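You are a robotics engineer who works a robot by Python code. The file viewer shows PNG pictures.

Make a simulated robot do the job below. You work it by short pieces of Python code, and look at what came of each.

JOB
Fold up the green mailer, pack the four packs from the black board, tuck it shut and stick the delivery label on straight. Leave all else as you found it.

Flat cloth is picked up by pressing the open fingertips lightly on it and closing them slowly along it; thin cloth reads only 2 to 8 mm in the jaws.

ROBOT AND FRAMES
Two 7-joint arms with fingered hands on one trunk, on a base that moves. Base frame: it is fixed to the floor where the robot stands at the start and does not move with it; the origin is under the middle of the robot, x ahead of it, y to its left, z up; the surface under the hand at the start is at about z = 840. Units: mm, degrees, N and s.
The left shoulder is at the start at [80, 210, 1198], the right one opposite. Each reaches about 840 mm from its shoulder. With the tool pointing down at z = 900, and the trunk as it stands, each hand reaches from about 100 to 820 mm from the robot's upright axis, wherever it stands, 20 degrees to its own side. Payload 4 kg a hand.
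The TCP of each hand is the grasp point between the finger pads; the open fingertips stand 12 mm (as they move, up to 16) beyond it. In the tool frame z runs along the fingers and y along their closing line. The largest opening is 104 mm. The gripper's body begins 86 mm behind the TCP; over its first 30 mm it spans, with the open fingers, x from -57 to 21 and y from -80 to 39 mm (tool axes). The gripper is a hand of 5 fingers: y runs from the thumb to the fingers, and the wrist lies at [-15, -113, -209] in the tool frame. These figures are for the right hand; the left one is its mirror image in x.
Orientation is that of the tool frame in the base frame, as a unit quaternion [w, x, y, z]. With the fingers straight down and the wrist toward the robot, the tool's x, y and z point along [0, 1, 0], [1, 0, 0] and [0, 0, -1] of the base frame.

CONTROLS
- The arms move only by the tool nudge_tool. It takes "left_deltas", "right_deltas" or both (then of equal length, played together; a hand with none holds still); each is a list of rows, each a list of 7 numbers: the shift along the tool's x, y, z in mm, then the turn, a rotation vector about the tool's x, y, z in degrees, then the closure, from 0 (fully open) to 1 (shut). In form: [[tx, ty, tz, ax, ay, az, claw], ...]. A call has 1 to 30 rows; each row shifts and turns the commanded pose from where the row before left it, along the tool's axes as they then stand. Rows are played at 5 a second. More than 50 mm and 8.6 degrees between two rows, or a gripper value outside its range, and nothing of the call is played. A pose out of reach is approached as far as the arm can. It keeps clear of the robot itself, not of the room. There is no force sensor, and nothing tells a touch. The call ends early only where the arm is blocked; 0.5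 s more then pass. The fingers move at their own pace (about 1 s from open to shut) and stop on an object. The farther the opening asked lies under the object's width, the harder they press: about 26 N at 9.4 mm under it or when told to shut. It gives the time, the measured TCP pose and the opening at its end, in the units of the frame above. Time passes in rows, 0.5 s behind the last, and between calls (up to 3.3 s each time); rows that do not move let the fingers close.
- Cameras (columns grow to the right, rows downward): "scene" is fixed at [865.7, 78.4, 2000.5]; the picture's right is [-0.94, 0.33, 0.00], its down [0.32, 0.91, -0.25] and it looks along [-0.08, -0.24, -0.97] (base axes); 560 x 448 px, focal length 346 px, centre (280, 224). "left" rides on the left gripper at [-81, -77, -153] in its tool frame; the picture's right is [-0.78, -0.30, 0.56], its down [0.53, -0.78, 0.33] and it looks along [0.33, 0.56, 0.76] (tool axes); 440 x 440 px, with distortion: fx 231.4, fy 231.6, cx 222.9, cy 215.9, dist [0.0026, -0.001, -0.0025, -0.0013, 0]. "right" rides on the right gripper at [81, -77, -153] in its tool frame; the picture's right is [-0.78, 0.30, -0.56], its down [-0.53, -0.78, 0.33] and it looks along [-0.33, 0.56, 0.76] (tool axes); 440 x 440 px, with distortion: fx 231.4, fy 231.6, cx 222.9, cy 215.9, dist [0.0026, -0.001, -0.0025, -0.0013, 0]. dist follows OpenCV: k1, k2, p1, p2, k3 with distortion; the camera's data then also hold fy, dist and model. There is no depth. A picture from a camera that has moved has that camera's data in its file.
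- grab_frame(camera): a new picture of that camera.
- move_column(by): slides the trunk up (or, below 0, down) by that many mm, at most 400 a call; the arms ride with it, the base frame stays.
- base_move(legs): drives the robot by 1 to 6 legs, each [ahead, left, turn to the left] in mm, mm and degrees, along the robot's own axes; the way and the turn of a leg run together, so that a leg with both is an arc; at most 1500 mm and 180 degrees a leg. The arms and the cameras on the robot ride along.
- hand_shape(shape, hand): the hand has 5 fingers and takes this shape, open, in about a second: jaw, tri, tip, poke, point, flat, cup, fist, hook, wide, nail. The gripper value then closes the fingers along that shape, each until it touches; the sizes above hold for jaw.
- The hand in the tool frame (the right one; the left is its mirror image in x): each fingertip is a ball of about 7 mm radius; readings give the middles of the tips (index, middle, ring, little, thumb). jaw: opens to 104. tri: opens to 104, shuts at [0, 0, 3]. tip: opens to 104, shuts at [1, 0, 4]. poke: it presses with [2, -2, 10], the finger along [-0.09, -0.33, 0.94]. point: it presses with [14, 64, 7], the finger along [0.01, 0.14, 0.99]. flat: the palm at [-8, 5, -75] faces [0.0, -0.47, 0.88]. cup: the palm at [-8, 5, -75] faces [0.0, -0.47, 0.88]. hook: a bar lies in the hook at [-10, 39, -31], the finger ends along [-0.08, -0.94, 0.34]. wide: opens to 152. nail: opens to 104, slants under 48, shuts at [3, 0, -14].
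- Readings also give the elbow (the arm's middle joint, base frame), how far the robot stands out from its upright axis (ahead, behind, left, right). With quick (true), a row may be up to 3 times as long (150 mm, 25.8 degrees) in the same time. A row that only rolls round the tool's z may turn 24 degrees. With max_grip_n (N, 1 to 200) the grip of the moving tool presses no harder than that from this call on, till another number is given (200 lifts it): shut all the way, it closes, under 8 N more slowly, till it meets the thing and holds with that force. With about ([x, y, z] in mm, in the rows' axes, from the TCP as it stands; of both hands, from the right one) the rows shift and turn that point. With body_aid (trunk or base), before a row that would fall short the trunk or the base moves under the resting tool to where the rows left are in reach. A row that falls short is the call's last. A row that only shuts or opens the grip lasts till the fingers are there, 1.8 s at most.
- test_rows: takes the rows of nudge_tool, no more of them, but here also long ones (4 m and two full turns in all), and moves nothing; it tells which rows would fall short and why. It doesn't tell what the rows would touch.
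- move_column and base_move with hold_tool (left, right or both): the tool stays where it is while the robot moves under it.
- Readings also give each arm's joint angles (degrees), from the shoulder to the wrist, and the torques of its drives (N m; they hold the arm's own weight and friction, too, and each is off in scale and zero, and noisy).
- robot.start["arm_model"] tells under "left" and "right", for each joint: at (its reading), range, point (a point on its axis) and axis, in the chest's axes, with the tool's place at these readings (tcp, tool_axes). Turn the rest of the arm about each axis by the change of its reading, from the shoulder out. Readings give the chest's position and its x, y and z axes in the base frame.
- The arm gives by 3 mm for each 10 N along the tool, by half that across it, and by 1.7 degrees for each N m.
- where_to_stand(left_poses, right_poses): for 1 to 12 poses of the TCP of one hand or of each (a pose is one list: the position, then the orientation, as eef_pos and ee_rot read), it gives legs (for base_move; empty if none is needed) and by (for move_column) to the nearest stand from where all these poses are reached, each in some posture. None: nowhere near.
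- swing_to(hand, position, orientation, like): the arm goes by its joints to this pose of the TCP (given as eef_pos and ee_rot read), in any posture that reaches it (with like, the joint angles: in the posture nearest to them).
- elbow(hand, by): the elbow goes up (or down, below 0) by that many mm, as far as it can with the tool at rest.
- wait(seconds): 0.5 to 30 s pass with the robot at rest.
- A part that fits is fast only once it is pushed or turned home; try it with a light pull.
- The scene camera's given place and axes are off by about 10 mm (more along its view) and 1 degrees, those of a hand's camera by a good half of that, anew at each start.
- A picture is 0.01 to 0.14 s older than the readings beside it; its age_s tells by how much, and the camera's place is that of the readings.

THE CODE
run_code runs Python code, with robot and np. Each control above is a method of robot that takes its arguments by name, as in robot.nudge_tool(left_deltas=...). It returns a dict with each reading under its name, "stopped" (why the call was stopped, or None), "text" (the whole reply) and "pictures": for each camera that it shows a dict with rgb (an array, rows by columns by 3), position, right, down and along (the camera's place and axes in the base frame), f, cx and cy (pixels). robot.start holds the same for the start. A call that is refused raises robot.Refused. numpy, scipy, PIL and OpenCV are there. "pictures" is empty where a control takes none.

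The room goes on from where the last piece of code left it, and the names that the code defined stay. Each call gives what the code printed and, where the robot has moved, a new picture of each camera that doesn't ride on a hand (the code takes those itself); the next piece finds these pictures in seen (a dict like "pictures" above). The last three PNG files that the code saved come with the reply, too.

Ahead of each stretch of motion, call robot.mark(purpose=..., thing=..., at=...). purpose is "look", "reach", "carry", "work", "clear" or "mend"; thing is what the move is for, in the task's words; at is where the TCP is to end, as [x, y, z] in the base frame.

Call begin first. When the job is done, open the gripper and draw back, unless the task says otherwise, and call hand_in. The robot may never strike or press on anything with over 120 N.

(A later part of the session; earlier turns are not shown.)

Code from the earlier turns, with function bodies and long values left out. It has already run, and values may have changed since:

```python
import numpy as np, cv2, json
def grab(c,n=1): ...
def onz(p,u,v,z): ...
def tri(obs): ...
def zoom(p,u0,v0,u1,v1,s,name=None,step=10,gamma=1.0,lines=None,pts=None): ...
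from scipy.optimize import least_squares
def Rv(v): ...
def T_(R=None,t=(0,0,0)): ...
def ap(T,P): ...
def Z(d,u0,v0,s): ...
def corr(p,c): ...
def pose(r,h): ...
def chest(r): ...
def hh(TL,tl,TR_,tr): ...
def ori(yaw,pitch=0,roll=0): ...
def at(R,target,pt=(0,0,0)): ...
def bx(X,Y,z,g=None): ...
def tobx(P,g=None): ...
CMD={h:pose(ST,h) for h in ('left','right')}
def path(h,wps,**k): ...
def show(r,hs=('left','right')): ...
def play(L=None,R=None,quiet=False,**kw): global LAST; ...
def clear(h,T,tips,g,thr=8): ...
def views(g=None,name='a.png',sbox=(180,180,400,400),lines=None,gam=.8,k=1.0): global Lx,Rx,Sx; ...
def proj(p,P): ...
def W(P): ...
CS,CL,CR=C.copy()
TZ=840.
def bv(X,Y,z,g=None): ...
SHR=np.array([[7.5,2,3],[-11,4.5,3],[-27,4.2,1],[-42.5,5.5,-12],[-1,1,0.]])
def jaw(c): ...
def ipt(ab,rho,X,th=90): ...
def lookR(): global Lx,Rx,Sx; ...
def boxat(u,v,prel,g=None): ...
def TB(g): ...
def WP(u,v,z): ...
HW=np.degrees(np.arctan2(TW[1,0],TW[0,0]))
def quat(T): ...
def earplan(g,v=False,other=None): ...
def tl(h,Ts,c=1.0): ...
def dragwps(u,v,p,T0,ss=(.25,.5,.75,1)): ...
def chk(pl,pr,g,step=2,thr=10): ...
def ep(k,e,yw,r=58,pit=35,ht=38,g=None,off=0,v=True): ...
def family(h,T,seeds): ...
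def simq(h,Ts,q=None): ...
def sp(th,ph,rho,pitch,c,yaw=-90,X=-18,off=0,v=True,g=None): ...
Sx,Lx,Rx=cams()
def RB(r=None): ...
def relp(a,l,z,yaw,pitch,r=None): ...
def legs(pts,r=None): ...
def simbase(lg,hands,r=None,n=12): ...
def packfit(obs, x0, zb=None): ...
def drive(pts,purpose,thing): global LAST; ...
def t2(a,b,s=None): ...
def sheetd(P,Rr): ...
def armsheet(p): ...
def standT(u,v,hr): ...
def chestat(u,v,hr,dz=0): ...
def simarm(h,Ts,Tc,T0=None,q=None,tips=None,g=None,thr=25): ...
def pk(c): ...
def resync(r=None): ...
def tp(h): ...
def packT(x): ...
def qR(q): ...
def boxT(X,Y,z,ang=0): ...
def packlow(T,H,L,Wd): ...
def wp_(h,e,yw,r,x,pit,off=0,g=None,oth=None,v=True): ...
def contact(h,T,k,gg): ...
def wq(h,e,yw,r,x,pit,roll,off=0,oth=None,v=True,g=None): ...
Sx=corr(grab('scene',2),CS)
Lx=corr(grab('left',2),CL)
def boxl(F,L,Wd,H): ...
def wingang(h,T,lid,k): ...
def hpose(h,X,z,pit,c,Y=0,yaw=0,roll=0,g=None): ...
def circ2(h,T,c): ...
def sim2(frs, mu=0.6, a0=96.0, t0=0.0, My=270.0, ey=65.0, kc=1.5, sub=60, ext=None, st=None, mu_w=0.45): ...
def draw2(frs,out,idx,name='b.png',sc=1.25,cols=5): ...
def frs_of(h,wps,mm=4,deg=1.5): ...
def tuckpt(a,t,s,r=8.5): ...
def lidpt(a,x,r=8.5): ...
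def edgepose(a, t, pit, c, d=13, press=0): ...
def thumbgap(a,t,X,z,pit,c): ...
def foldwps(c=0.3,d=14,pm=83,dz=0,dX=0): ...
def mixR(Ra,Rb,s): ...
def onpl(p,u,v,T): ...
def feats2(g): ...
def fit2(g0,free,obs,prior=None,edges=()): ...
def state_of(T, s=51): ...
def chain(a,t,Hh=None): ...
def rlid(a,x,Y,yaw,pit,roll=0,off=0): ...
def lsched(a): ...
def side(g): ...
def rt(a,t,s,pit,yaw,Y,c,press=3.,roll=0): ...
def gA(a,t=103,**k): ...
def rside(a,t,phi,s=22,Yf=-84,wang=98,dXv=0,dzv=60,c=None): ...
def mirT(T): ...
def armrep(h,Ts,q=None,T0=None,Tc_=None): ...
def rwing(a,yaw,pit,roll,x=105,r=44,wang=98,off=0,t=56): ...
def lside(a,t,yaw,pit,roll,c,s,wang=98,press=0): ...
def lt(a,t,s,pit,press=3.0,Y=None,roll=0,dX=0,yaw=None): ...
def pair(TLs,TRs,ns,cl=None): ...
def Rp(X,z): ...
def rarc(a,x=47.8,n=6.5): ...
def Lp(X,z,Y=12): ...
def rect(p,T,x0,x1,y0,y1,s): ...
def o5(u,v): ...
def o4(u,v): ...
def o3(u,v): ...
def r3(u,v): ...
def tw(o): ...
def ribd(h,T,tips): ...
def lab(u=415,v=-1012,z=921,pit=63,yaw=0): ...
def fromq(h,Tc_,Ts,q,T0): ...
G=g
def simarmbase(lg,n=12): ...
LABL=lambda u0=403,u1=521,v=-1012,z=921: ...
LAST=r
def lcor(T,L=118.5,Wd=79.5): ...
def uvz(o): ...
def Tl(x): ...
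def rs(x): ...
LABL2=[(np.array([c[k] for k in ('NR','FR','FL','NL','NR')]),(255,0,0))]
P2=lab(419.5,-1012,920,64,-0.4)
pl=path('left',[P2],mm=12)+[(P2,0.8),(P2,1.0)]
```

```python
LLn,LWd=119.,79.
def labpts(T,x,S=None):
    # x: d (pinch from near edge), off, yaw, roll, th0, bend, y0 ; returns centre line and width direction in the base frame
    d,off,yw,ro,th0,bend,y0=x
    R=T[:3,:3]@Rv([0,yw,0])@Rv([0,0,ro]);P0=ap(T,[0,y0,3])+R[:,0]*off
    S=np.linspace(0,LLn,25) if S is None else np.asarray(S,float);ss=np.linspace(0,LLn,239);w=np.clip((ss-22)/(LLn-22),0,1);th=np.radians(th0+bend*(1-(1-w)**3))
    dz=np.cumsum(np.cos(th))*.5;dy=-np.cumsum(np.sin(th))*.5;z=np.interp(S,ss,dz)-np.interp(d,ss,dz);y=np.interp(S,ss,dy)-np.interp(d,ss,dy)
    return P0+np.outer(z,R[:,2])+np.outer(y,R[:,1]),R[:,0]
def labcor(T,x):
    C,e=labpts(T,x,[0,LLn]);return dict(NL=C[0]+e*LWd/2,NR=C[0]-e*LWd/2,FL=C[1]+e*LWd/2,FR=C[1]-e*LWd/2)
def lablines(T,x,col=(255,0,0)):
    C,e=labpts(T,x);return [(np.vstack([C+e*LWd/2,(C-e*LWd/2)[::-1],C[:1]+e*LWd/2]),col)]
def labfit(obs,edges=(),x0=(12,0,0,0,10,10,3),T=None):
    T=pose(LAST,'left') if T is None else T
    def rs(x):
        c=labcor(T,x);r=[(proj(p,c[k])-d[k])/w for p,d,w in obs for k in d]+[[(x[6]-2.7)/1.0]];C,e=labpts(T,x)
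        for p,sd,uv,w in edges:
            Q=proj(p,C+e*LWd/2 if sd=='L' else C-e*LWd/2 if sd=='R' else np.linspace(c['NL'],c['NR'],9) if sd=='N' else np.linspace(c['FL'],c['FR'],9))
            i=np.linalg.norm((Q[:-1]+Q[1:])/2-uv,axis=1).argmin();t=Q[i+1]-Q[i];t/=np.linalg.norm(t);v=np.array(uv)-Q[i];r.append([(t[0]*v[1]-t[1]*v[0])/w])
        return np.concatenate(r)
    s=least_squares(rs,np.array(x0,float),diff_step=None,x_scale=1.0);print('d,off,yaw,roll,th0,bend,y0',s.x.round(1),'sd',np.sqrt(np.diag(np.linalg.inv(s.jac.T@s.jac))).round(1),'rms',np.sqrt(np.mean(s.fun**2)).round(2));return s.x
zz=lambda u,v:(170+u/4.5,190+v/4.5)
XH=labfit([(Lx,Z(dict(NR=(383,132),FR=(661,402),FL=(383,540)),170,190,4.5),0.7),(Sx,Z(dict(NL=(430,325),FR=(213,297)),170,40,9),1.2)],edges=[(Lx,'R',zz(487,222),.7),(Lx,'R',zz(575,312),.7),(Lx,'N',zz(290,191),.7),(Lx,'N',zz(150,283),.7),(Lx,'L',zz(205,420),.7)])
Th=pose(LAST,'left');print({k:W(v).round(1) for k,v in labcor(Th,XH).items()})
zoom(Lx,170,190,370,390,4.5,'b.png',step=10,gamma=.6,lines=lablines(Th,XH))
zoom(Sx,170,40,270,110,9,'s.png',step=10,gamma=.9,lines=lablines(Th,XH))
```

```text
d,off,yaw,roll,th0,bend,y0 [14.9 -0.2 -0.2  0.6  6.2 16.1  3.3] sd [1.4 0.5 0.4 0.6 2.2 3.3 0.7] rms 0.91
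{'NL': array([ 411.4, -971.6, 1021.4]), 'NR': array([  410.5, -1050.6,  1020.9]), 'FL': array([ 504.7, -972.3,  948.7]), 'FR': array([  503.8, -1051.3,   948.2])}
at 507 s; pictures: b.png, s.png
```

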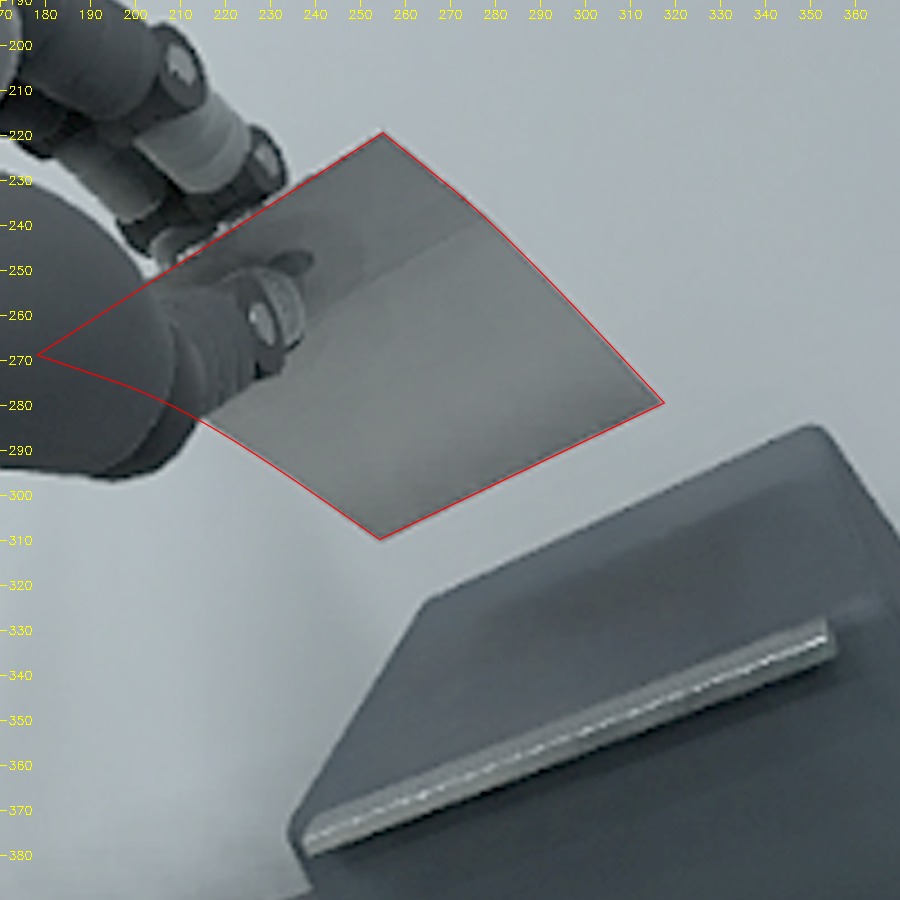

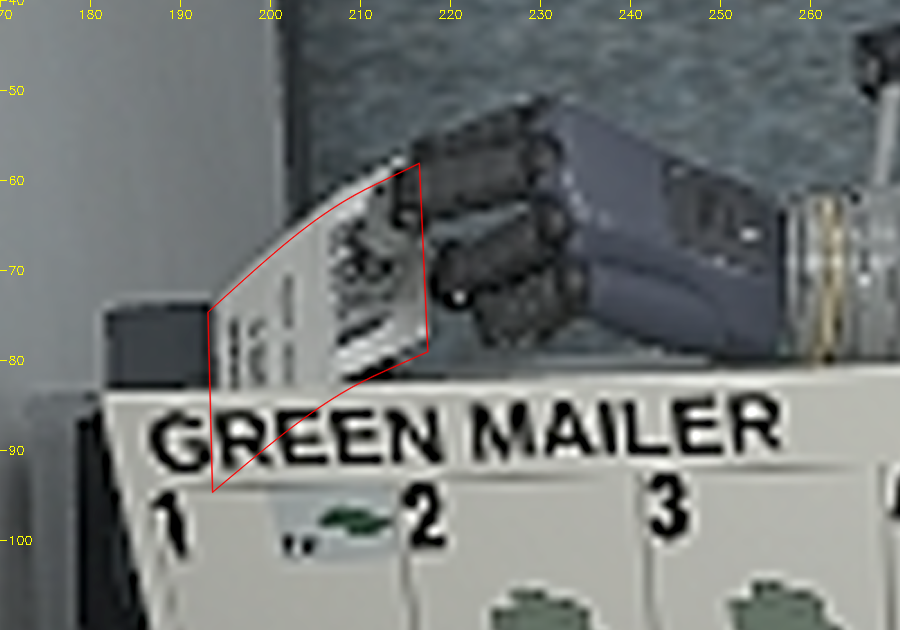

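```python
Tc=chest(LAST)
LT_=relp(440,-30,1022,-2,66)
wl=[lab(330,-1030,1022,67,-3),LT_]
o,qT,e=fromq('left',Tc,wl,LAST['left_joint angles'],CMD['left']);print(o,qT.round(),e,W(LT_[:3,3]).round())
pl=path('left',wl,mm=28);print(min(ribd('left',T,jaw(1)) for T,c in pl),min(hh(T,jaw(1),CMD['right'],SHR)[2] for T,c in pl))
def lplace(X,h,pit,Y=-19,yaw=0): return at(ori(G['psi']+yaw,pit),bx(X,Y,77+h),(0,3,3))
def rdab(X,z=83,Y=-19,yaw=50,pit=4,roll=0): return at(ori(G['psi']+yaw,pit,roll),bx(X,Y,z),SHR[1])
for st in [(-380,-520,22),(-400,-560,18),(-420,-600,15),(-430,-600,24),(-450,-640,22)]:
    Tc2=chestat(*st);D=standT(*st)@np.linalg.inv(RB())
    oL=fromq('left',Tc2,[lplace(-28,70,72),lplace(-43,17,75)],qT,D@LT_);oR_=fromq('right',Tc2,[rdab(50,130),rdab(45),rdab(-45)],LAST['right_joint angles'],D@CMD['right'])
    PB=[(-525,-900,-8),(-530,st[1]-25,st[2]-4),st];lg=legs(PB)
    print(st,W((D@LT_)[:3,3]).round(),'\n  L',oL[0],oL[1].round().astype(int).tolist(),oL[2],'\n  R',oR_[0],oR_[1].round().astype(int).tolist(),oR_[2],'\n  ',simbase(lg,dict(left=(LT_,jaw(1)),right=(CMD['right'],SHR)))[0],simarmbase(lg)[0]['right'])
```

```text
{'lim': 38, 'e': 0, 'sheet': 63, 'q6': 32, 'low': 44, 'axis': 228} [-35.  -2. -25. 109. -95. -55.  78.] [-220.0, -752.0, 898.0] [   86. -1100.  1022.]
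81 165
(-380, -520, 22) [  39. -383. 1022.] 
  L {'lim': 42, 'e': 0, 'sheet': 259, 'q6': 55, 'low': 999, 'axis': 222} [-39, 13, -30, 70, -113, -63, 112] [-335.0, -298.0, 900.0] 
  R {'lim': 13, 'e': 0, 'sheet': 70, 'q6': 84, 'low': 67, 'axis': 331} [40, 25, -42, 113, 38, -92, -20] [-123.0, -729.0, 918.0] 
   {'left sheet': 139, 'right sheet': 43} 81
(-400, -560, 18) [  28. -453. 1022.] 
  L {'lim': 42, 'e': 0, 'sheet': 259, 'q6': 48, 'low': 999, 'axis': 227} [-32, 8, -24, 75, -120, -56, 117] [-364.0, -332.0, 897.0] 
  R {'lim': 12, 'e': 0, 'sheet': 66, 'q6': 77, 'low': 95, 'axis': 362} [28, 34, -44, 103, 39, -85, -13] [-107.0, -774.0, 940.0] 
   {'left sheet': 143, 'right sheet': 53} 73
(-420, -600, 15) [  13. -515. 1022.] 
  L {'lim': 38, 'e': 0, 'sheet': 259, 'q6': 40, 'low': 999, 'axis': 228} [-26, 5, -18, 77, -126, -49, 123] [-388.0, -370.0, 896.0] 
  R {'lim': 12, 'e': 0, 'sheet': 65, 'q6': 70, 'low': 119, 'axis': 381} [18, 42, -46, 92, 40, -79, -8] [-97.0, -804.0, 965.0] 
   {'left sheet': 143, 'right sheet': 30} 66
(-430, -600, 24) [ -16. -448. 1022.] 
  L {'lim': 41, 'e': 0, 'sheet': 259, 'q6': 41, 'low': 999, 'axis': 227} [-29, 14, -24, 69, -123, -49, 124] [-388.0, -371.0, 901.0] 
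  R {'lim': 13, 'e': 0, 'sheet': 70, 'q6': 75, 'low': 102, 'axis': 373} [29, 37, -42, 98, 38, -83, -11] [-104.0, -784.0, 948.0] 
   {'left sheet': 140, 'right sheet': 37} 79
(-450, -640, 22) [ -31. -503. 1022.] 
  L {'lim': 34, 'e': 0, 'sheet': 259, 'q6': 34, 'low': 999, 'axis': 228} [-23, 13, -20, 69, -130, -43, 131] [-405.0, -408.0, 900.0] 
  R {'lim': 12, 'e': 0, 'sheet': 67, 'q6': 69, 'low': 125, 'axis': 390} [20, 44, -43, 87, 39, -77, -8] [-97.0, -809.0, 971.0] 
   {'left sheet': 143, 'right sheet': 41} 73
at 507 s; pictures: none, as the robot has not moved
```

```python
robot.mark(purpose='carry',thing='delivery label',at=lplace(-43,17,75)[:3,3].tolist())
play(pl)
PB=[(-525,-900,-8),(-530,-590,14),(-400,-560,18)];lg=legs(PB);print(np.round(lg))
print(simbase(lg,dict(left=(CMD['left'],jaw(1)),right=(CMD['right'],SHR))))
Lchk=corr(grab('left','Lchk'),CL) if False else None
r=robot.base_move(legs=lg);LAST=r
print('stopped',r['stopped'],'base W',W(RB()[:3,3]).round(),round(r['robot x, y, heading'][2]-HW,1))
resync();Tc=chest(LAST);show(r);print(LAST['left_fingertips'])
views(G,sbox=(230,160,400,320),lines=lablines(pose(LAST,'left'),XH,(0,0,255)))
```

```text
left tcp [460.2, -701.6, 1022.3] err [0.8 0.4 0.3] [ 0.2 -0.   0.1] gap 2.0 q [-37, -2, -24, 109, -96, -56, 78] elbW [-219. -753.  900.]
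[[-200.   29.    6.]
 [  11.  312.   22.]
 [ 133.   -7.    4.]]
({'left sheet': 143, 'right sheet': 52}, array([-400., -560.,    0.]), {'left': array([  28., -453., 1022.]), 'right': array([ 115., -663.,  999.])})
stopped None base W [-390. -562.    0.] 17.8
left tcp [568.4, -66.9, 1021.5] err [0.  0.  0.4] [0. 0. 0.] gap 1.6 q [-37, -2, -24, 109, -96, -56, 78] elbW [-406. -317.  897.]
right tcp [598.1, -293.6, 998.5] err [0.  0.  0.4] [0. 0. 0.] gap 0.1 q [50, 39, -29, 112, 52, -106, -20] elbW [-108. -837.  954.]
[[-7.9, 7.2, 2.5], [8.7, 7.7, 2.9], [24.6, -3.3, -64.4], [37.0, -5.0, -70.0], [-0.1, -3.7, 2.4]]
at 515 s; pictures: scene, a.png, s.png
```

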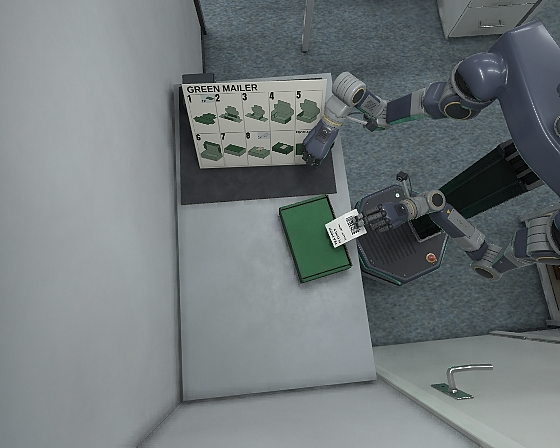

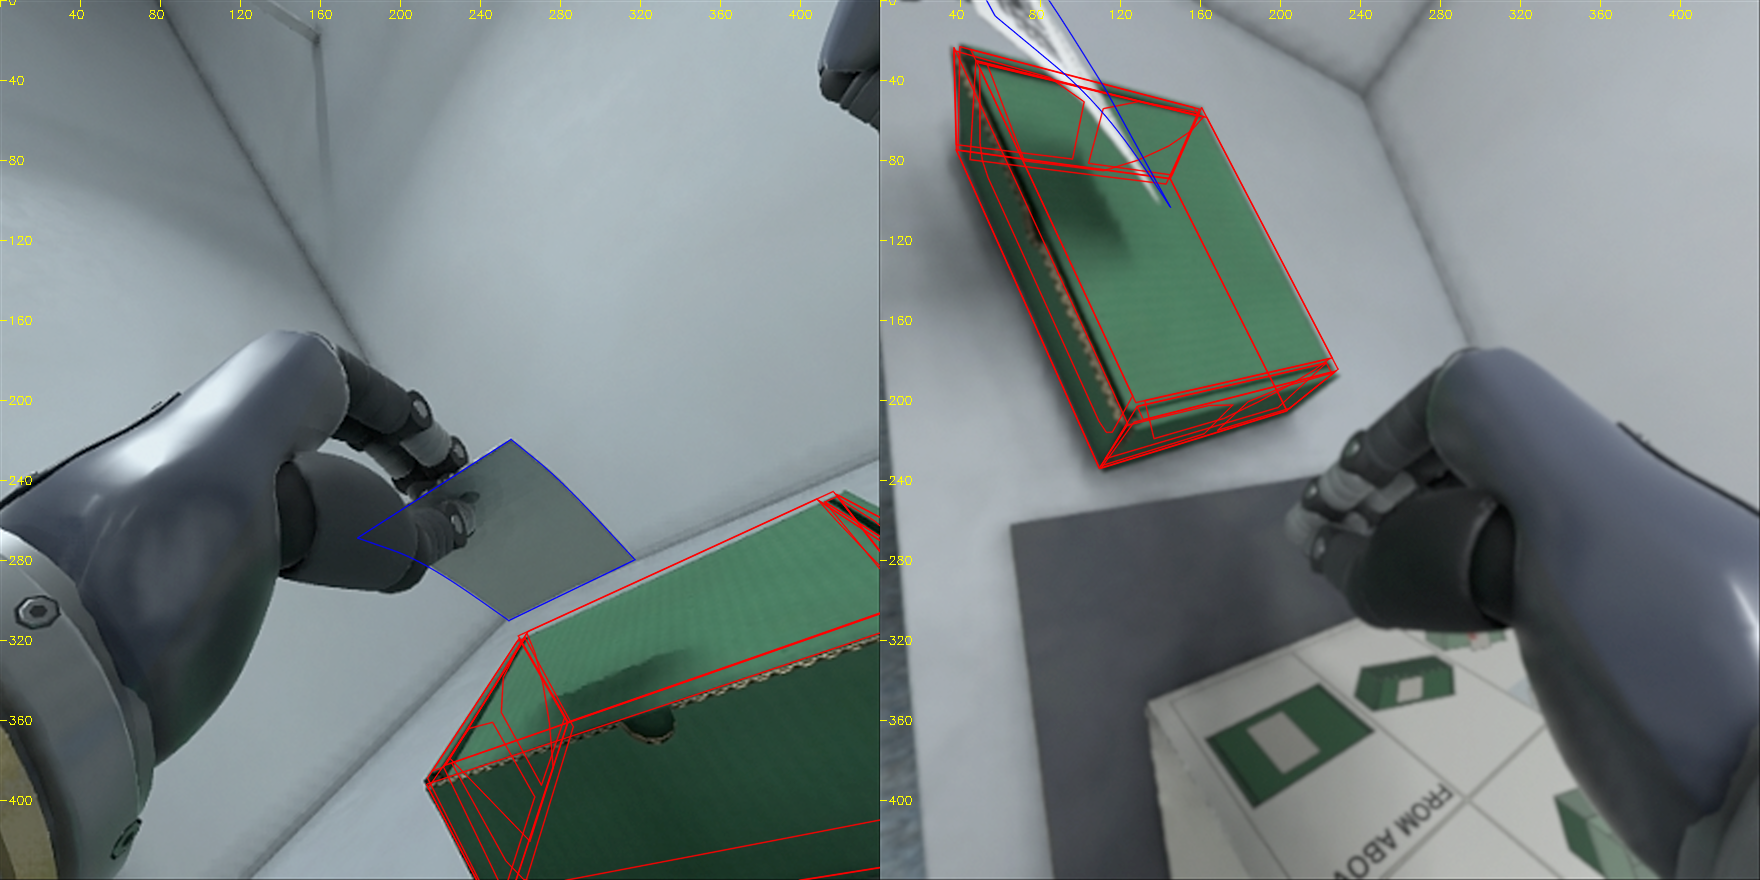

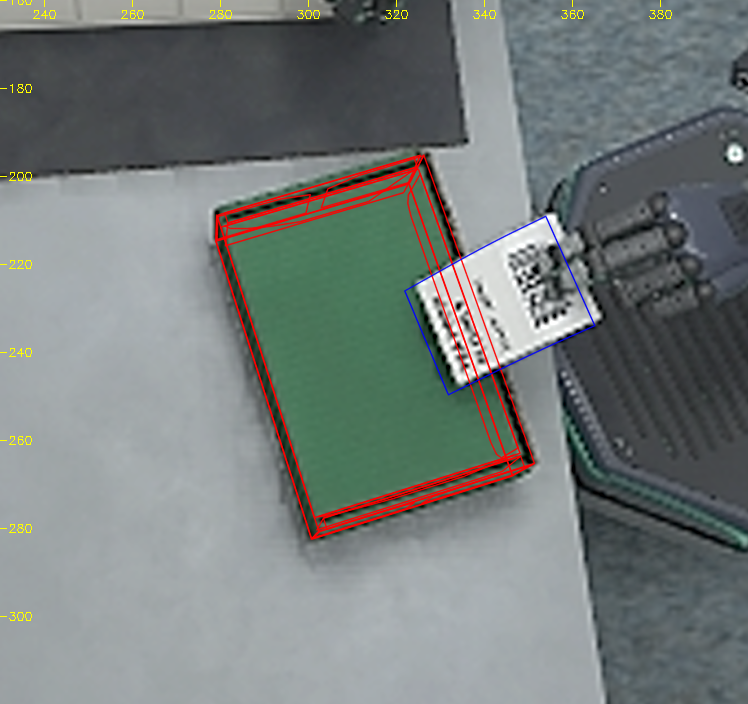

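```python
HV=lplace(-25,70,73)
print({k:tobx(v).round(1) for k,v in labcor(HV,XH).items()})
RH=rdab(62,135,Y=-128,yaw=48)
pl=path('left',[HV],mm=14);pr=path('right',[RH],n=len(pl))
chk(pl,pr,G,step=2,thr=20);print(armrep('left',[HV]),armrep('right',[RH]))
play(pl,pr)
views(G,sbox=(230,160,400,320),lines=lablines(pose(LAST,'left'),XH,(0,0,255)))
zoom(Sx,270,185,365,290,9,'d.png',step=10,gamma=.9)
```

```text
{'NL': array([-38.3,  20.4, 153.5]), 'NR': array([-38.9, -58.6, 152.9]), 'FL': array([60.8, 20.2, 88.9]), 'FR': array([ 60.3, -58.8,  88.3])}
0 {} {} ('cam', 'cam', 165)
2 {} {} ('f0c', 'f0a', 156)
4 {} {} ('f0c', 'f0a', 131)
6 {} {} ('f0c', 'f0b', 111)
8 {} {} ('f0c', 'f0b', 100)
({'lim': 42, 'e': 0, 'sheet': 263, 'axis': 136, 'handle': 250, 'q6': 48}, [-33, 9, -20, 86, -110, -48, 103], [-352.0, -337.0, 897.0]) ({'lim': 12, 'e': 0, 'sheet': 38, 'axis': 433, 'handle': 644, 'q6': 87}, [32, 52, -35, 81, 53, -87, -26], [-35.0, -804.0, 999.0])
left tcp [648.7, -104.8, 986.5] err [ 0.5 -0.1  1.5] [-0.1 -0.1 -0. ] gap 2.1 q [-32, 9, -21, 86, -110, -48, 103] elbW [-351. -335.  899.]
right tcp [724.4, -212.0, 980.0] err [1.  0.9 2.3] [-0.2  0.1  0.1] gap 0.1 q [30, 52, -32, 82, 51, -89, -26] elbW [ -35. -798.  997.]
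at 517 s; pictures: scene, a.png, s.png, d.png
```

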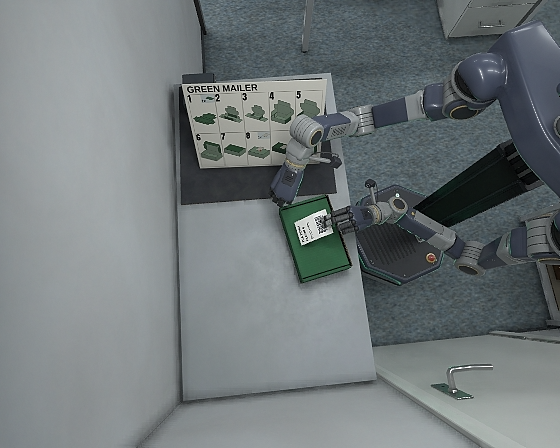

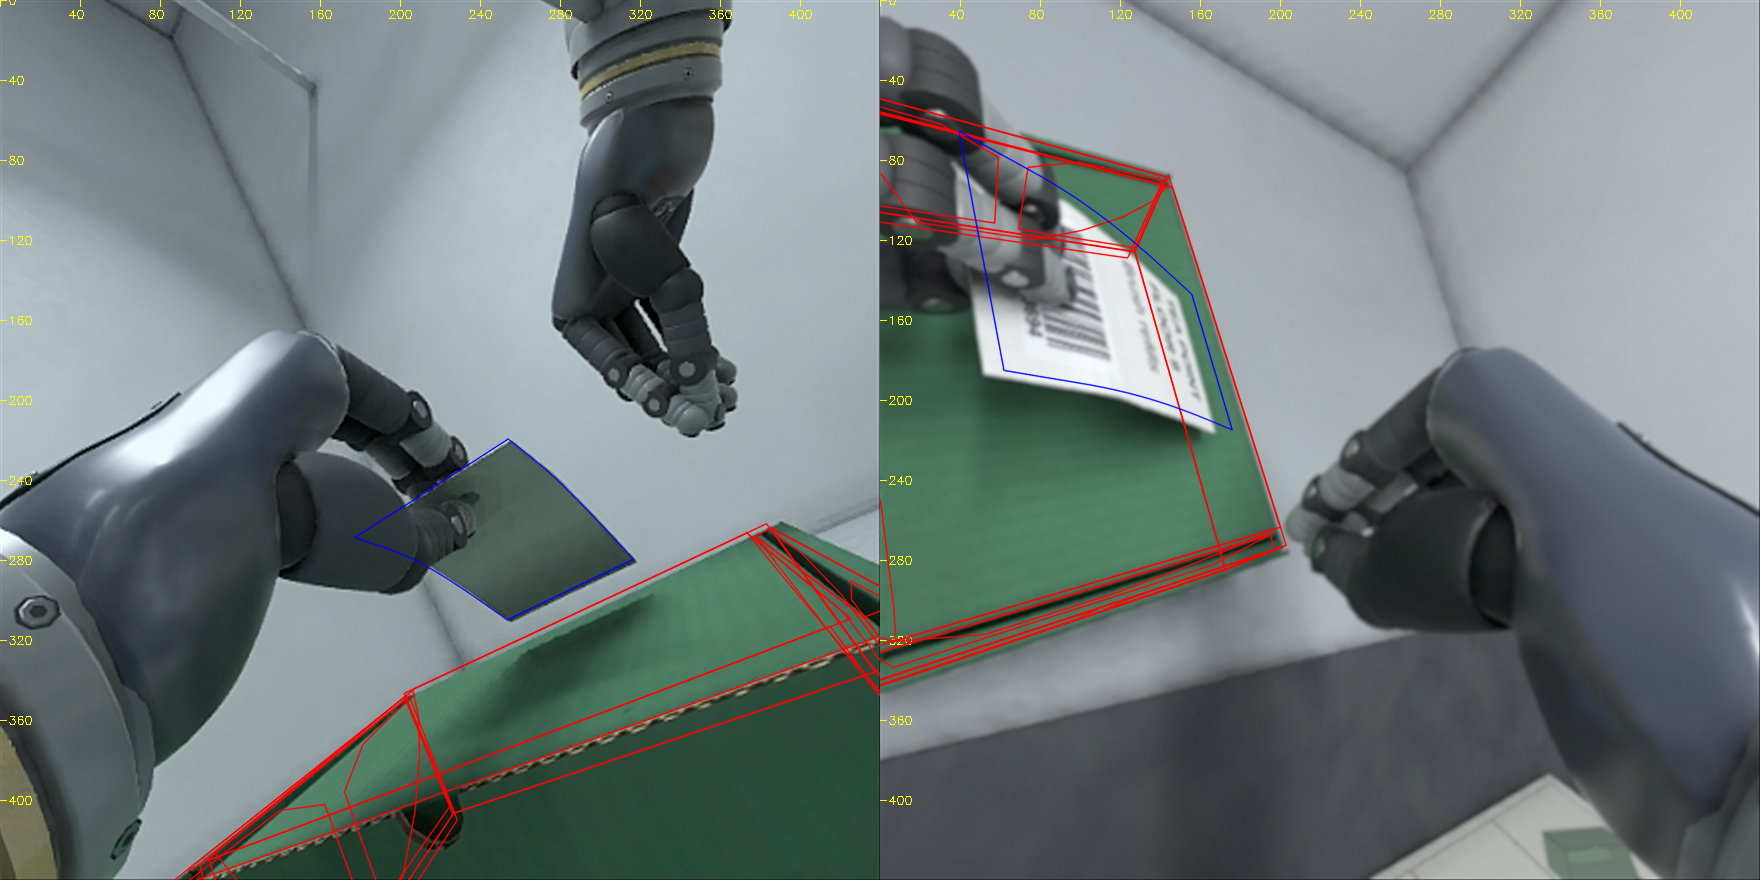

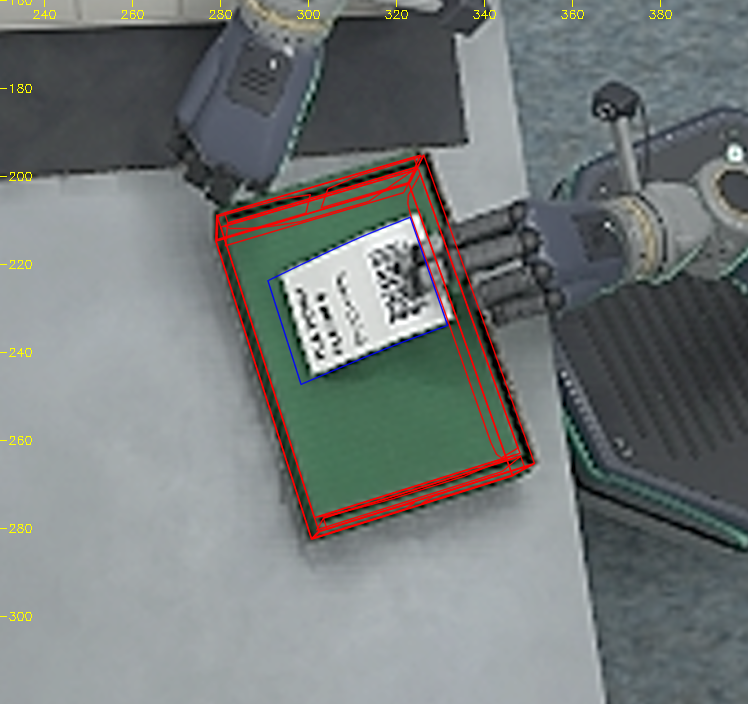

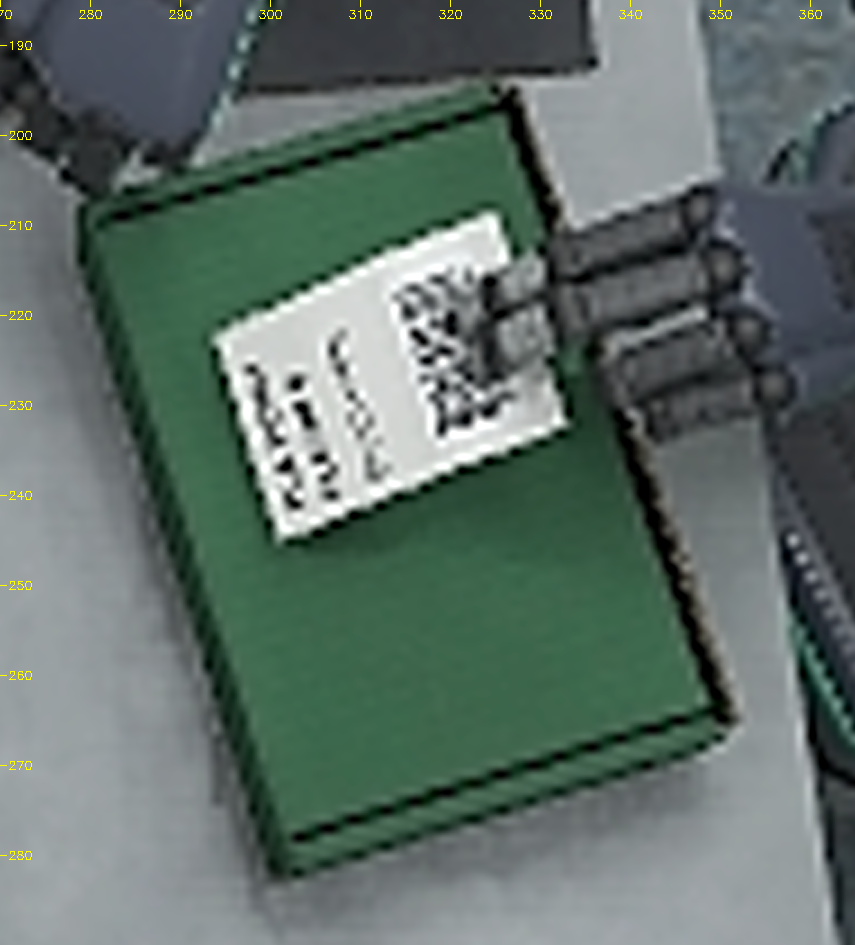

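```python
zoom(Rx,0,60,220,360,3.6,'b.png',step=20,gamma=.8)
zoom(Lx,180,200,440,440,4,'c.png',step=20,gamma=.6)
def edge(p,a,b,n=25,w=3.0,mode='step',ch=None):
    # sub-pixel edge or dark line between two picture points
    im=p['rgb'].astype(np.float32);im=im.mean(2) if ch is None else im[...,ch];a,b=np.array(a,float),np.array(b,float);t=(b-a)/np.linalg.norm(b-a);nn=np.array([-t[1],t[0]]);s=np.arange(-w,w+.01,.1);out=[]
    for f in np.linspace(0,1,n):
        P=a+(b-a)*f+np.outer(s,nn);v=cv2.remap(im,P[:,0].astype(np.float32)[None],P[:,1].astype(np.float32)[None],cv2.INTER_CUBIC)[0]
        g=np.abs(np.gradient(cv2.GaussianBlur(v[None],(9,1),2)[0])) if mode=='step' else v.max()-v;g=np.clip(g-0.5*g.max(),0,None);out.append(a+(b-a)*f+nn*(g@s)/g.sum())
    return np.array(out)
def lineon(p,pts,z):
    Q=np.array([tobx(onz(p,u,v,TZ+z))[:2] for u,v in pts]);c=Q.mean(0);d=np.linalg.svd(Q-c)[2][0];d*=np.sign(d[np.abs(d).argmax()]);r=(Q-c)@[-d[1],d[0]]
    ang=np.degrees(np.arctan2(d[1],d[0]));return c.round(1),round(ang-90*(abs(d[1])>.7),2),round(r.std(),2)
zs=lambda u,v:(270+u/9,185+v/9)
print('scene lid left gap',lineon(Sx,edge(Sx,zs(320,831),zs(680,719),mode='line',w=1.6),75))
print('scene lid right gap',lineon(Sx,edge(Sx,zs(130,213),zs(480,111),mode='line',w=1.6),75))
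print('scene front gap',lineon(Sx,edge(Sx,zs(625,440),zs(708,680),mode='line',w=1.5),72),lineon(Sx,edge(Sx,zs(515,130),zs(545,215),mode='line',w=1.5,n=8),72))
print('scene label far',lineon(Sx,edge(Sx,zs(222,368),zs(272,522),w=2),90),'near',lineon(Sx,np.r_[edge(Sx,zs(498,226),zs(505,248),w=1.5,n=5),edge(Sx,zs(556,386),zs(565,412),w=1.5,n=5)],154))
```

```text
scene lid left gap (array([  1.8, 114.2]), np.float64(-0.39), np.float64(0.36))
scene lid right gap (array([  -2.9, -115.5]), np.float64(-0.55), np.float64(0.34))
scene front gap (array([-79.8,  59.9]), np.float64(-0.36), np.float64(0.44)) (array([-81.4, -89. ]), np.float64(0.67), np.float64(0.52))
scene label far (array([ 50.7, -19.7]), np.float64(-0.53), np.float64(0.58)) near (array([-44.2, -21.3]), np.float64(-0.64), np.float64(0.35))
at 517 s; pictures: b.png, c.png
```

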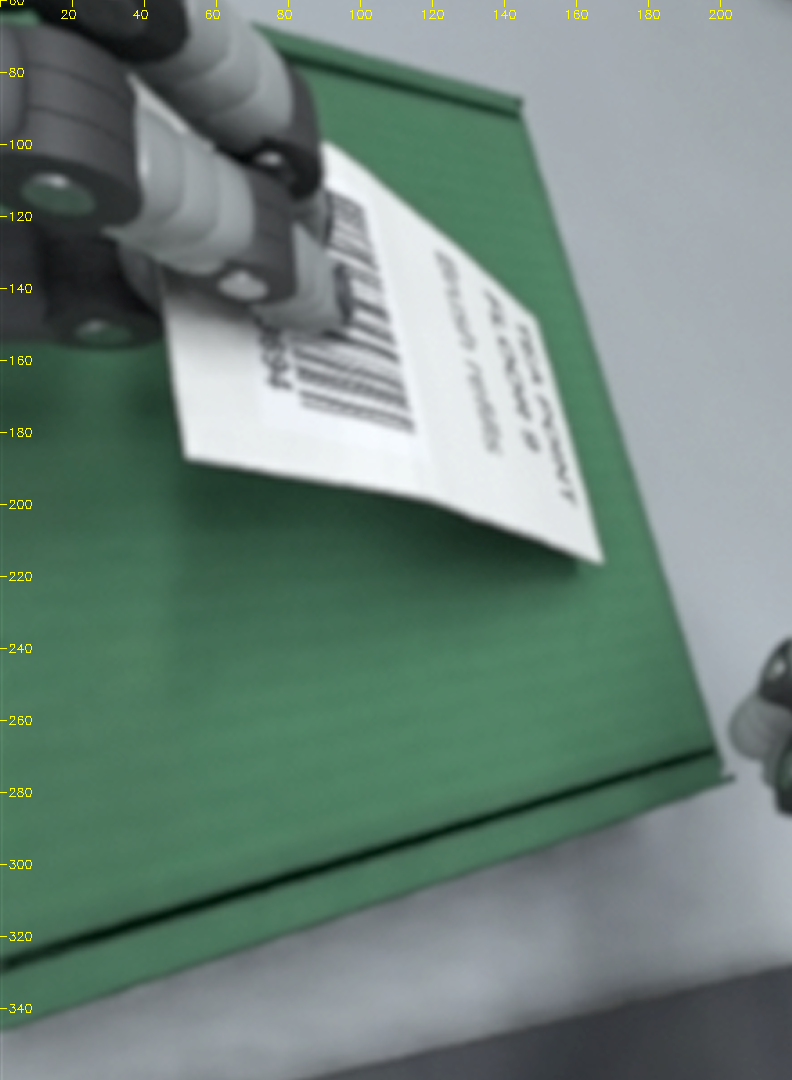

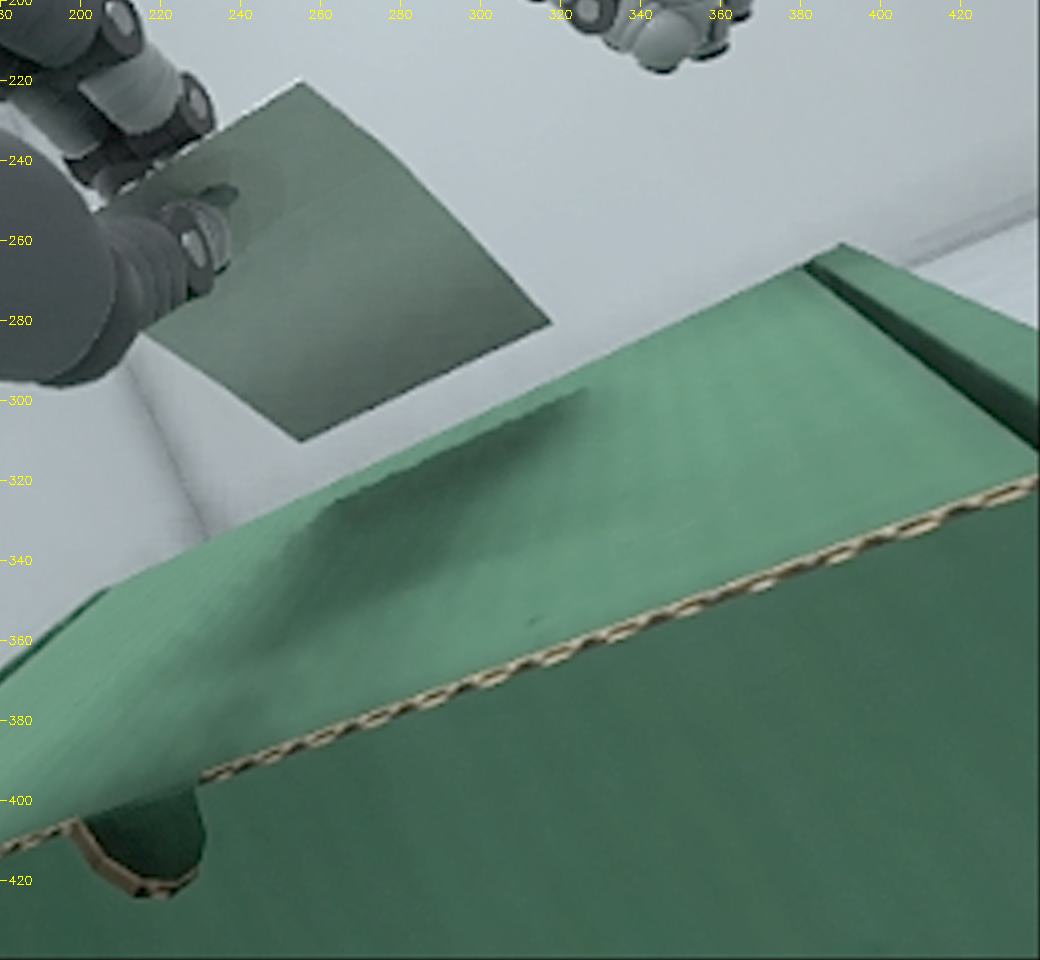

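```python
zr=lambda u,v:(Rx,u/3.6,60+v/3.6);zl=lambda u,v:(Lx,180+u/4,200+v/4);zS=lambda u,v:(Sx,*zs(u,v))
def tb(o):
    r=tri(o);P=r[0] if isinstance(r,tuple) else r;return tobx(P).round(1),[np.round(proj(p,P)-[u,v],1).tolist() for p,u,v in o]
for n,o in dict(FR=[zr(603,563),zl(552,322),zS(213,342)],FL=[zr(537,318),zl(301,442),zS(279,545)],NR=[zr(185,459),zl(301,81),zS(493,212)],lidBR=[zr(716,746),zl(805,267)],lidBL=[zr(520,119),zl(109,588)],mark=[zr(0,0),zl(531,621)]).items():
    if n!='mark': print(n,*tb(o))
print('right cam lid right edge',lineon(Rx,edge(Rx,(10,325),(190,270),mode='line',w=3),75),'back edge',lineon(Rx,edge(Rx,(150,110),(195,252),w=3),76))
print('right cam label far',lineon(Rx,edge(Rx,(150.5,154),(165.5,210),w=3),88),'near',lineon(Rx,edge(Rx,(46,150),(50.8,184),w=3),153))
print('left cam label far',lineon(Lx,edge(Lx,(259,308.7),(314,282.3),w=2),88),'back edge',lineon(Lx,edge(Lx,(215,343.2),(375,269.5),w=2),76))
print([tobx(P).round(1).tolist() for P,_,_ in tp('left')])
```

```text
FR [ 51.6 -59.7  89.2] [[-0.1, 0.2], [-1.1, 0.7], [-0.2, -0.3]]
FL [52.7 16.4 90.3] [[-0.4, 0.9], [-1.7, 0.2], [-0.4, -0.2]]
NR [-43.4 -59.8 152.6] [[-1.4, 1.2], [-1.1, -0.2], [-0.3, 0.1]]
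lidBR [  79.3 -115.4   72.6] [[0.2, 1.1], [-1.3, 0.4]]
lidBL [ 80.2 113.7  72.7] [[0.2, 0.5], [-0.5, -0.0]]
right cam lid right edge (array([ -10.6, -114.5]), np.float64(-0.36), np.float64(0.05)) back edge (array([ 78.8, -10.6]), np.float64(-0.43), np.float64(0.11))
right cam label far (array([ 53.5, -20.6]), np.float64(-1.3), np.float64(0.14)) near (array([-42.4, -47.3]), np.float64(-1.68), np.float64(0.04))
left cam label far (array([ 64.9, -20.7]), np.float64(-4.02), np.float64(0.96)) back edge (array([ 61.8, -20.3]), np.float64(1.04), np.float64(0.57))
[[-23.8, -26.9, 152.7], [-23.2, -10.3, 153.0], [-90.8, 5.6, 162.0], [-96.6, 18.0, 162.0], [-27.0, -19.2, 142.3]]
at 517 s; pictures: none, as the robot has not moved
```

```python
p0=tobx(ap(CMD['left'],(0,3,3)));print(p0.round(1))
def lpl(dX,dz,dY=1.2): return T_(None,bv(dX,dY,dz))@HV
# far edge now at X 52, z 89.7; lid top 75
wl=[lpl(5.5,-7),lpl(6,-14.7),lpl(-1,-27.5),lpl(-5.3,-37.5),lpl(-6.5,-41)]
pl=path('left',wl,mm=5)
print(len(pl),clear('left',wl[-1],jaw(1),G,20))
robot.mark(purpose='carry',thing='delivery label (lay it on the lid)',at=wl[-1][:3,3].tolist())
play(pl)
views(G,sbox=(230,160,400,320))
zoom(Sx,270,185,365,290,9,'d.png',step=10,gamma=.9)
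```

```text
[-25. -19. 147.]
11 {'F': ('ta', 10.0), 'lid': ('tb', 8.5), 'tuck': ('ta', 10.2)}
left tcp [641.2, -103.6, 944.7] err [-0.5 -0.3  0.7] [-0.1 -0.  -0.2] gap 2.1 q [-32, 7, -22, 80, -116, -52, 112] elbW [-360. -332.  896.]
at 520 s; pictures: scene, a.png, s.png, d.png
```

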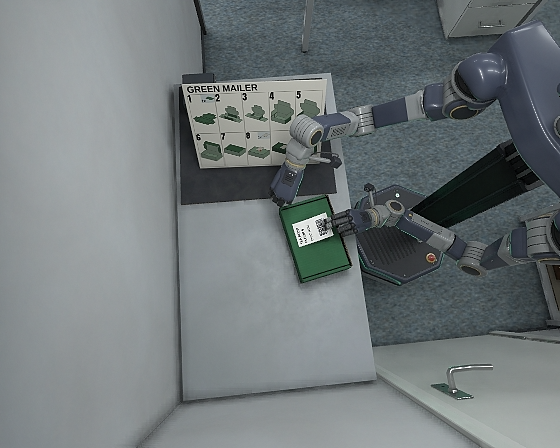

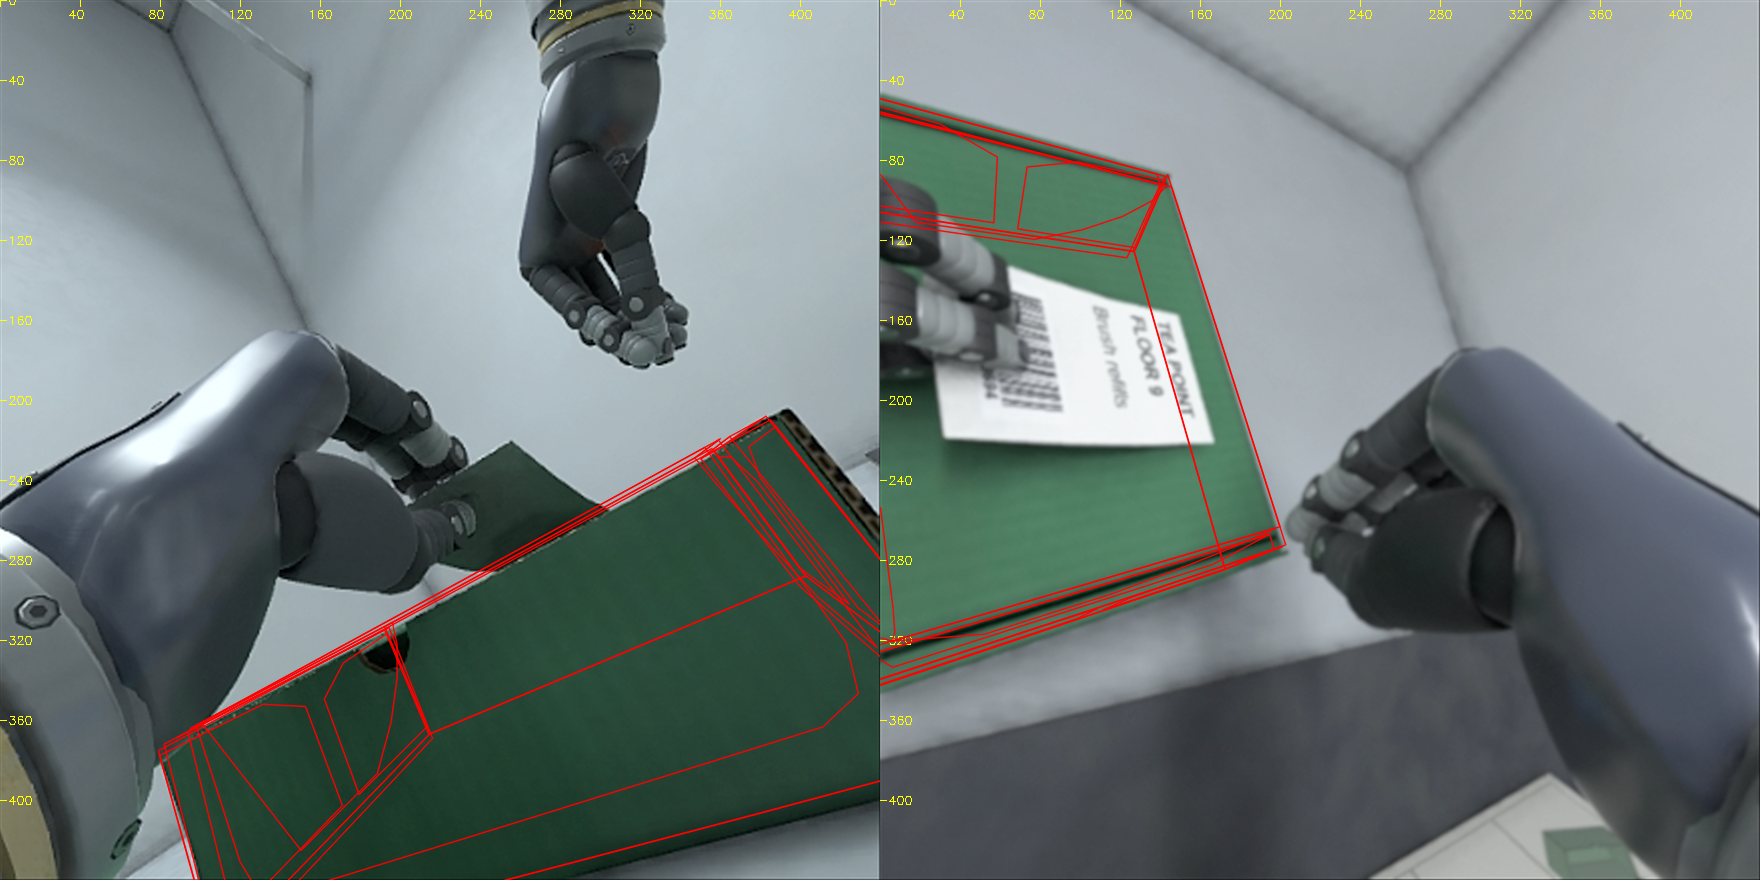

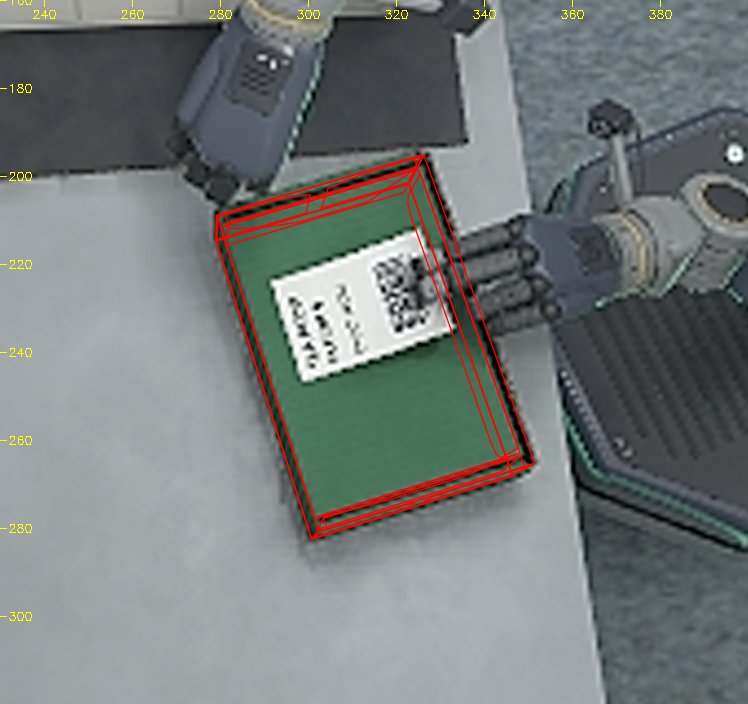

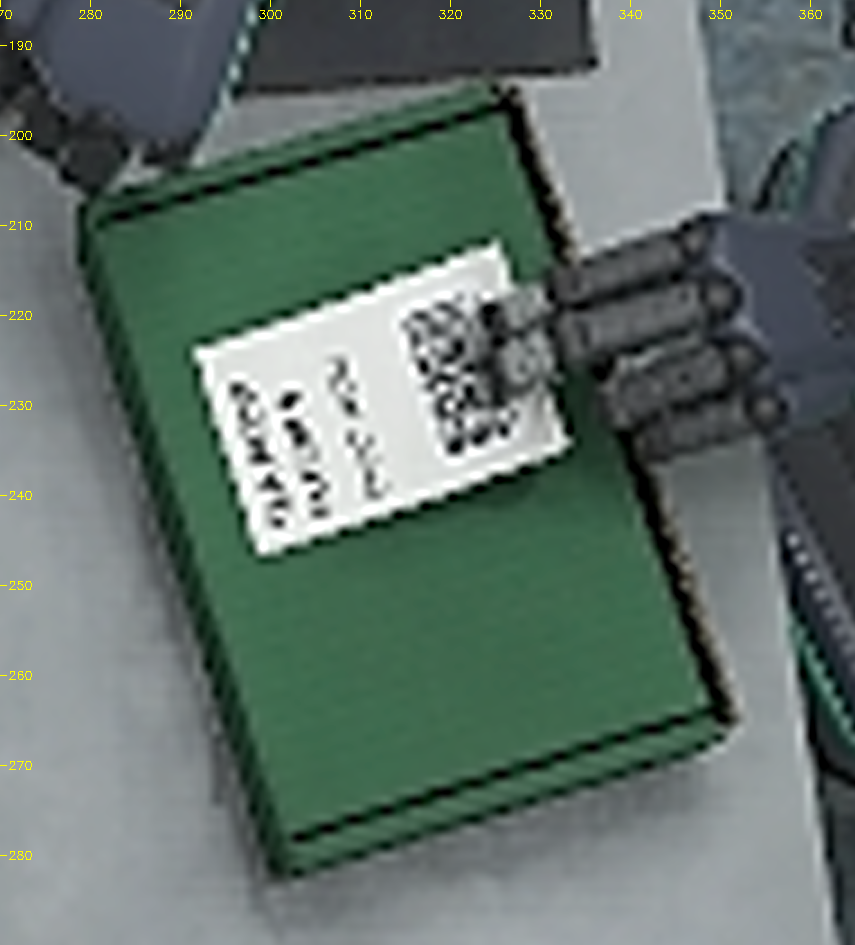

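```python
print('scene far',lineon(Sx,edge(Sx,zs(201,373),zs(251,533),w=2),75))
print('scene corners',[tobx(onz(Sx,*zs(u,v),TZ+z)).round(1) for u,v,z in ((192,349,75),(258,557,75),(498,241,114),(573,443,114))])
print('right far',lineon(Rx,edge(Rx,(151,162),(165.5,216),w=3),74),[tobx(onz(Rx,u,v,TZ+74)).round(1) for u,v in ((149.5,157),(167,221))])
print('right back edge',lineon(Rx,edge(Rx,(150,110),(195,252),w=3),74))
zoom(Rx,0,100,220,300,4.5,'b.png',step=20,gamma=1.2)
```

```text
scene far (array([ 57.5, -21.9]), np.float64(-0.6), np.float64(0.48))
scene corners [array([ 57.5, -61.5,  75. ]), array([58.3, 16.9, 75. ]), array([-51.3, -58.4, 114. ]), array([-52.4,  16.9, 114. ])]
right far (array([ 59.1, -21.8]), np.float64(-1.03), np.float64(0.07)) [array([60.5, 18. , 74. ]), array([ 58.5, -59.4,  74. ])]
right back edge (array([80.1, -9.8]), np.float64(-0.44), np.float64(0.1))
at 520 s; pictures: b.png
```

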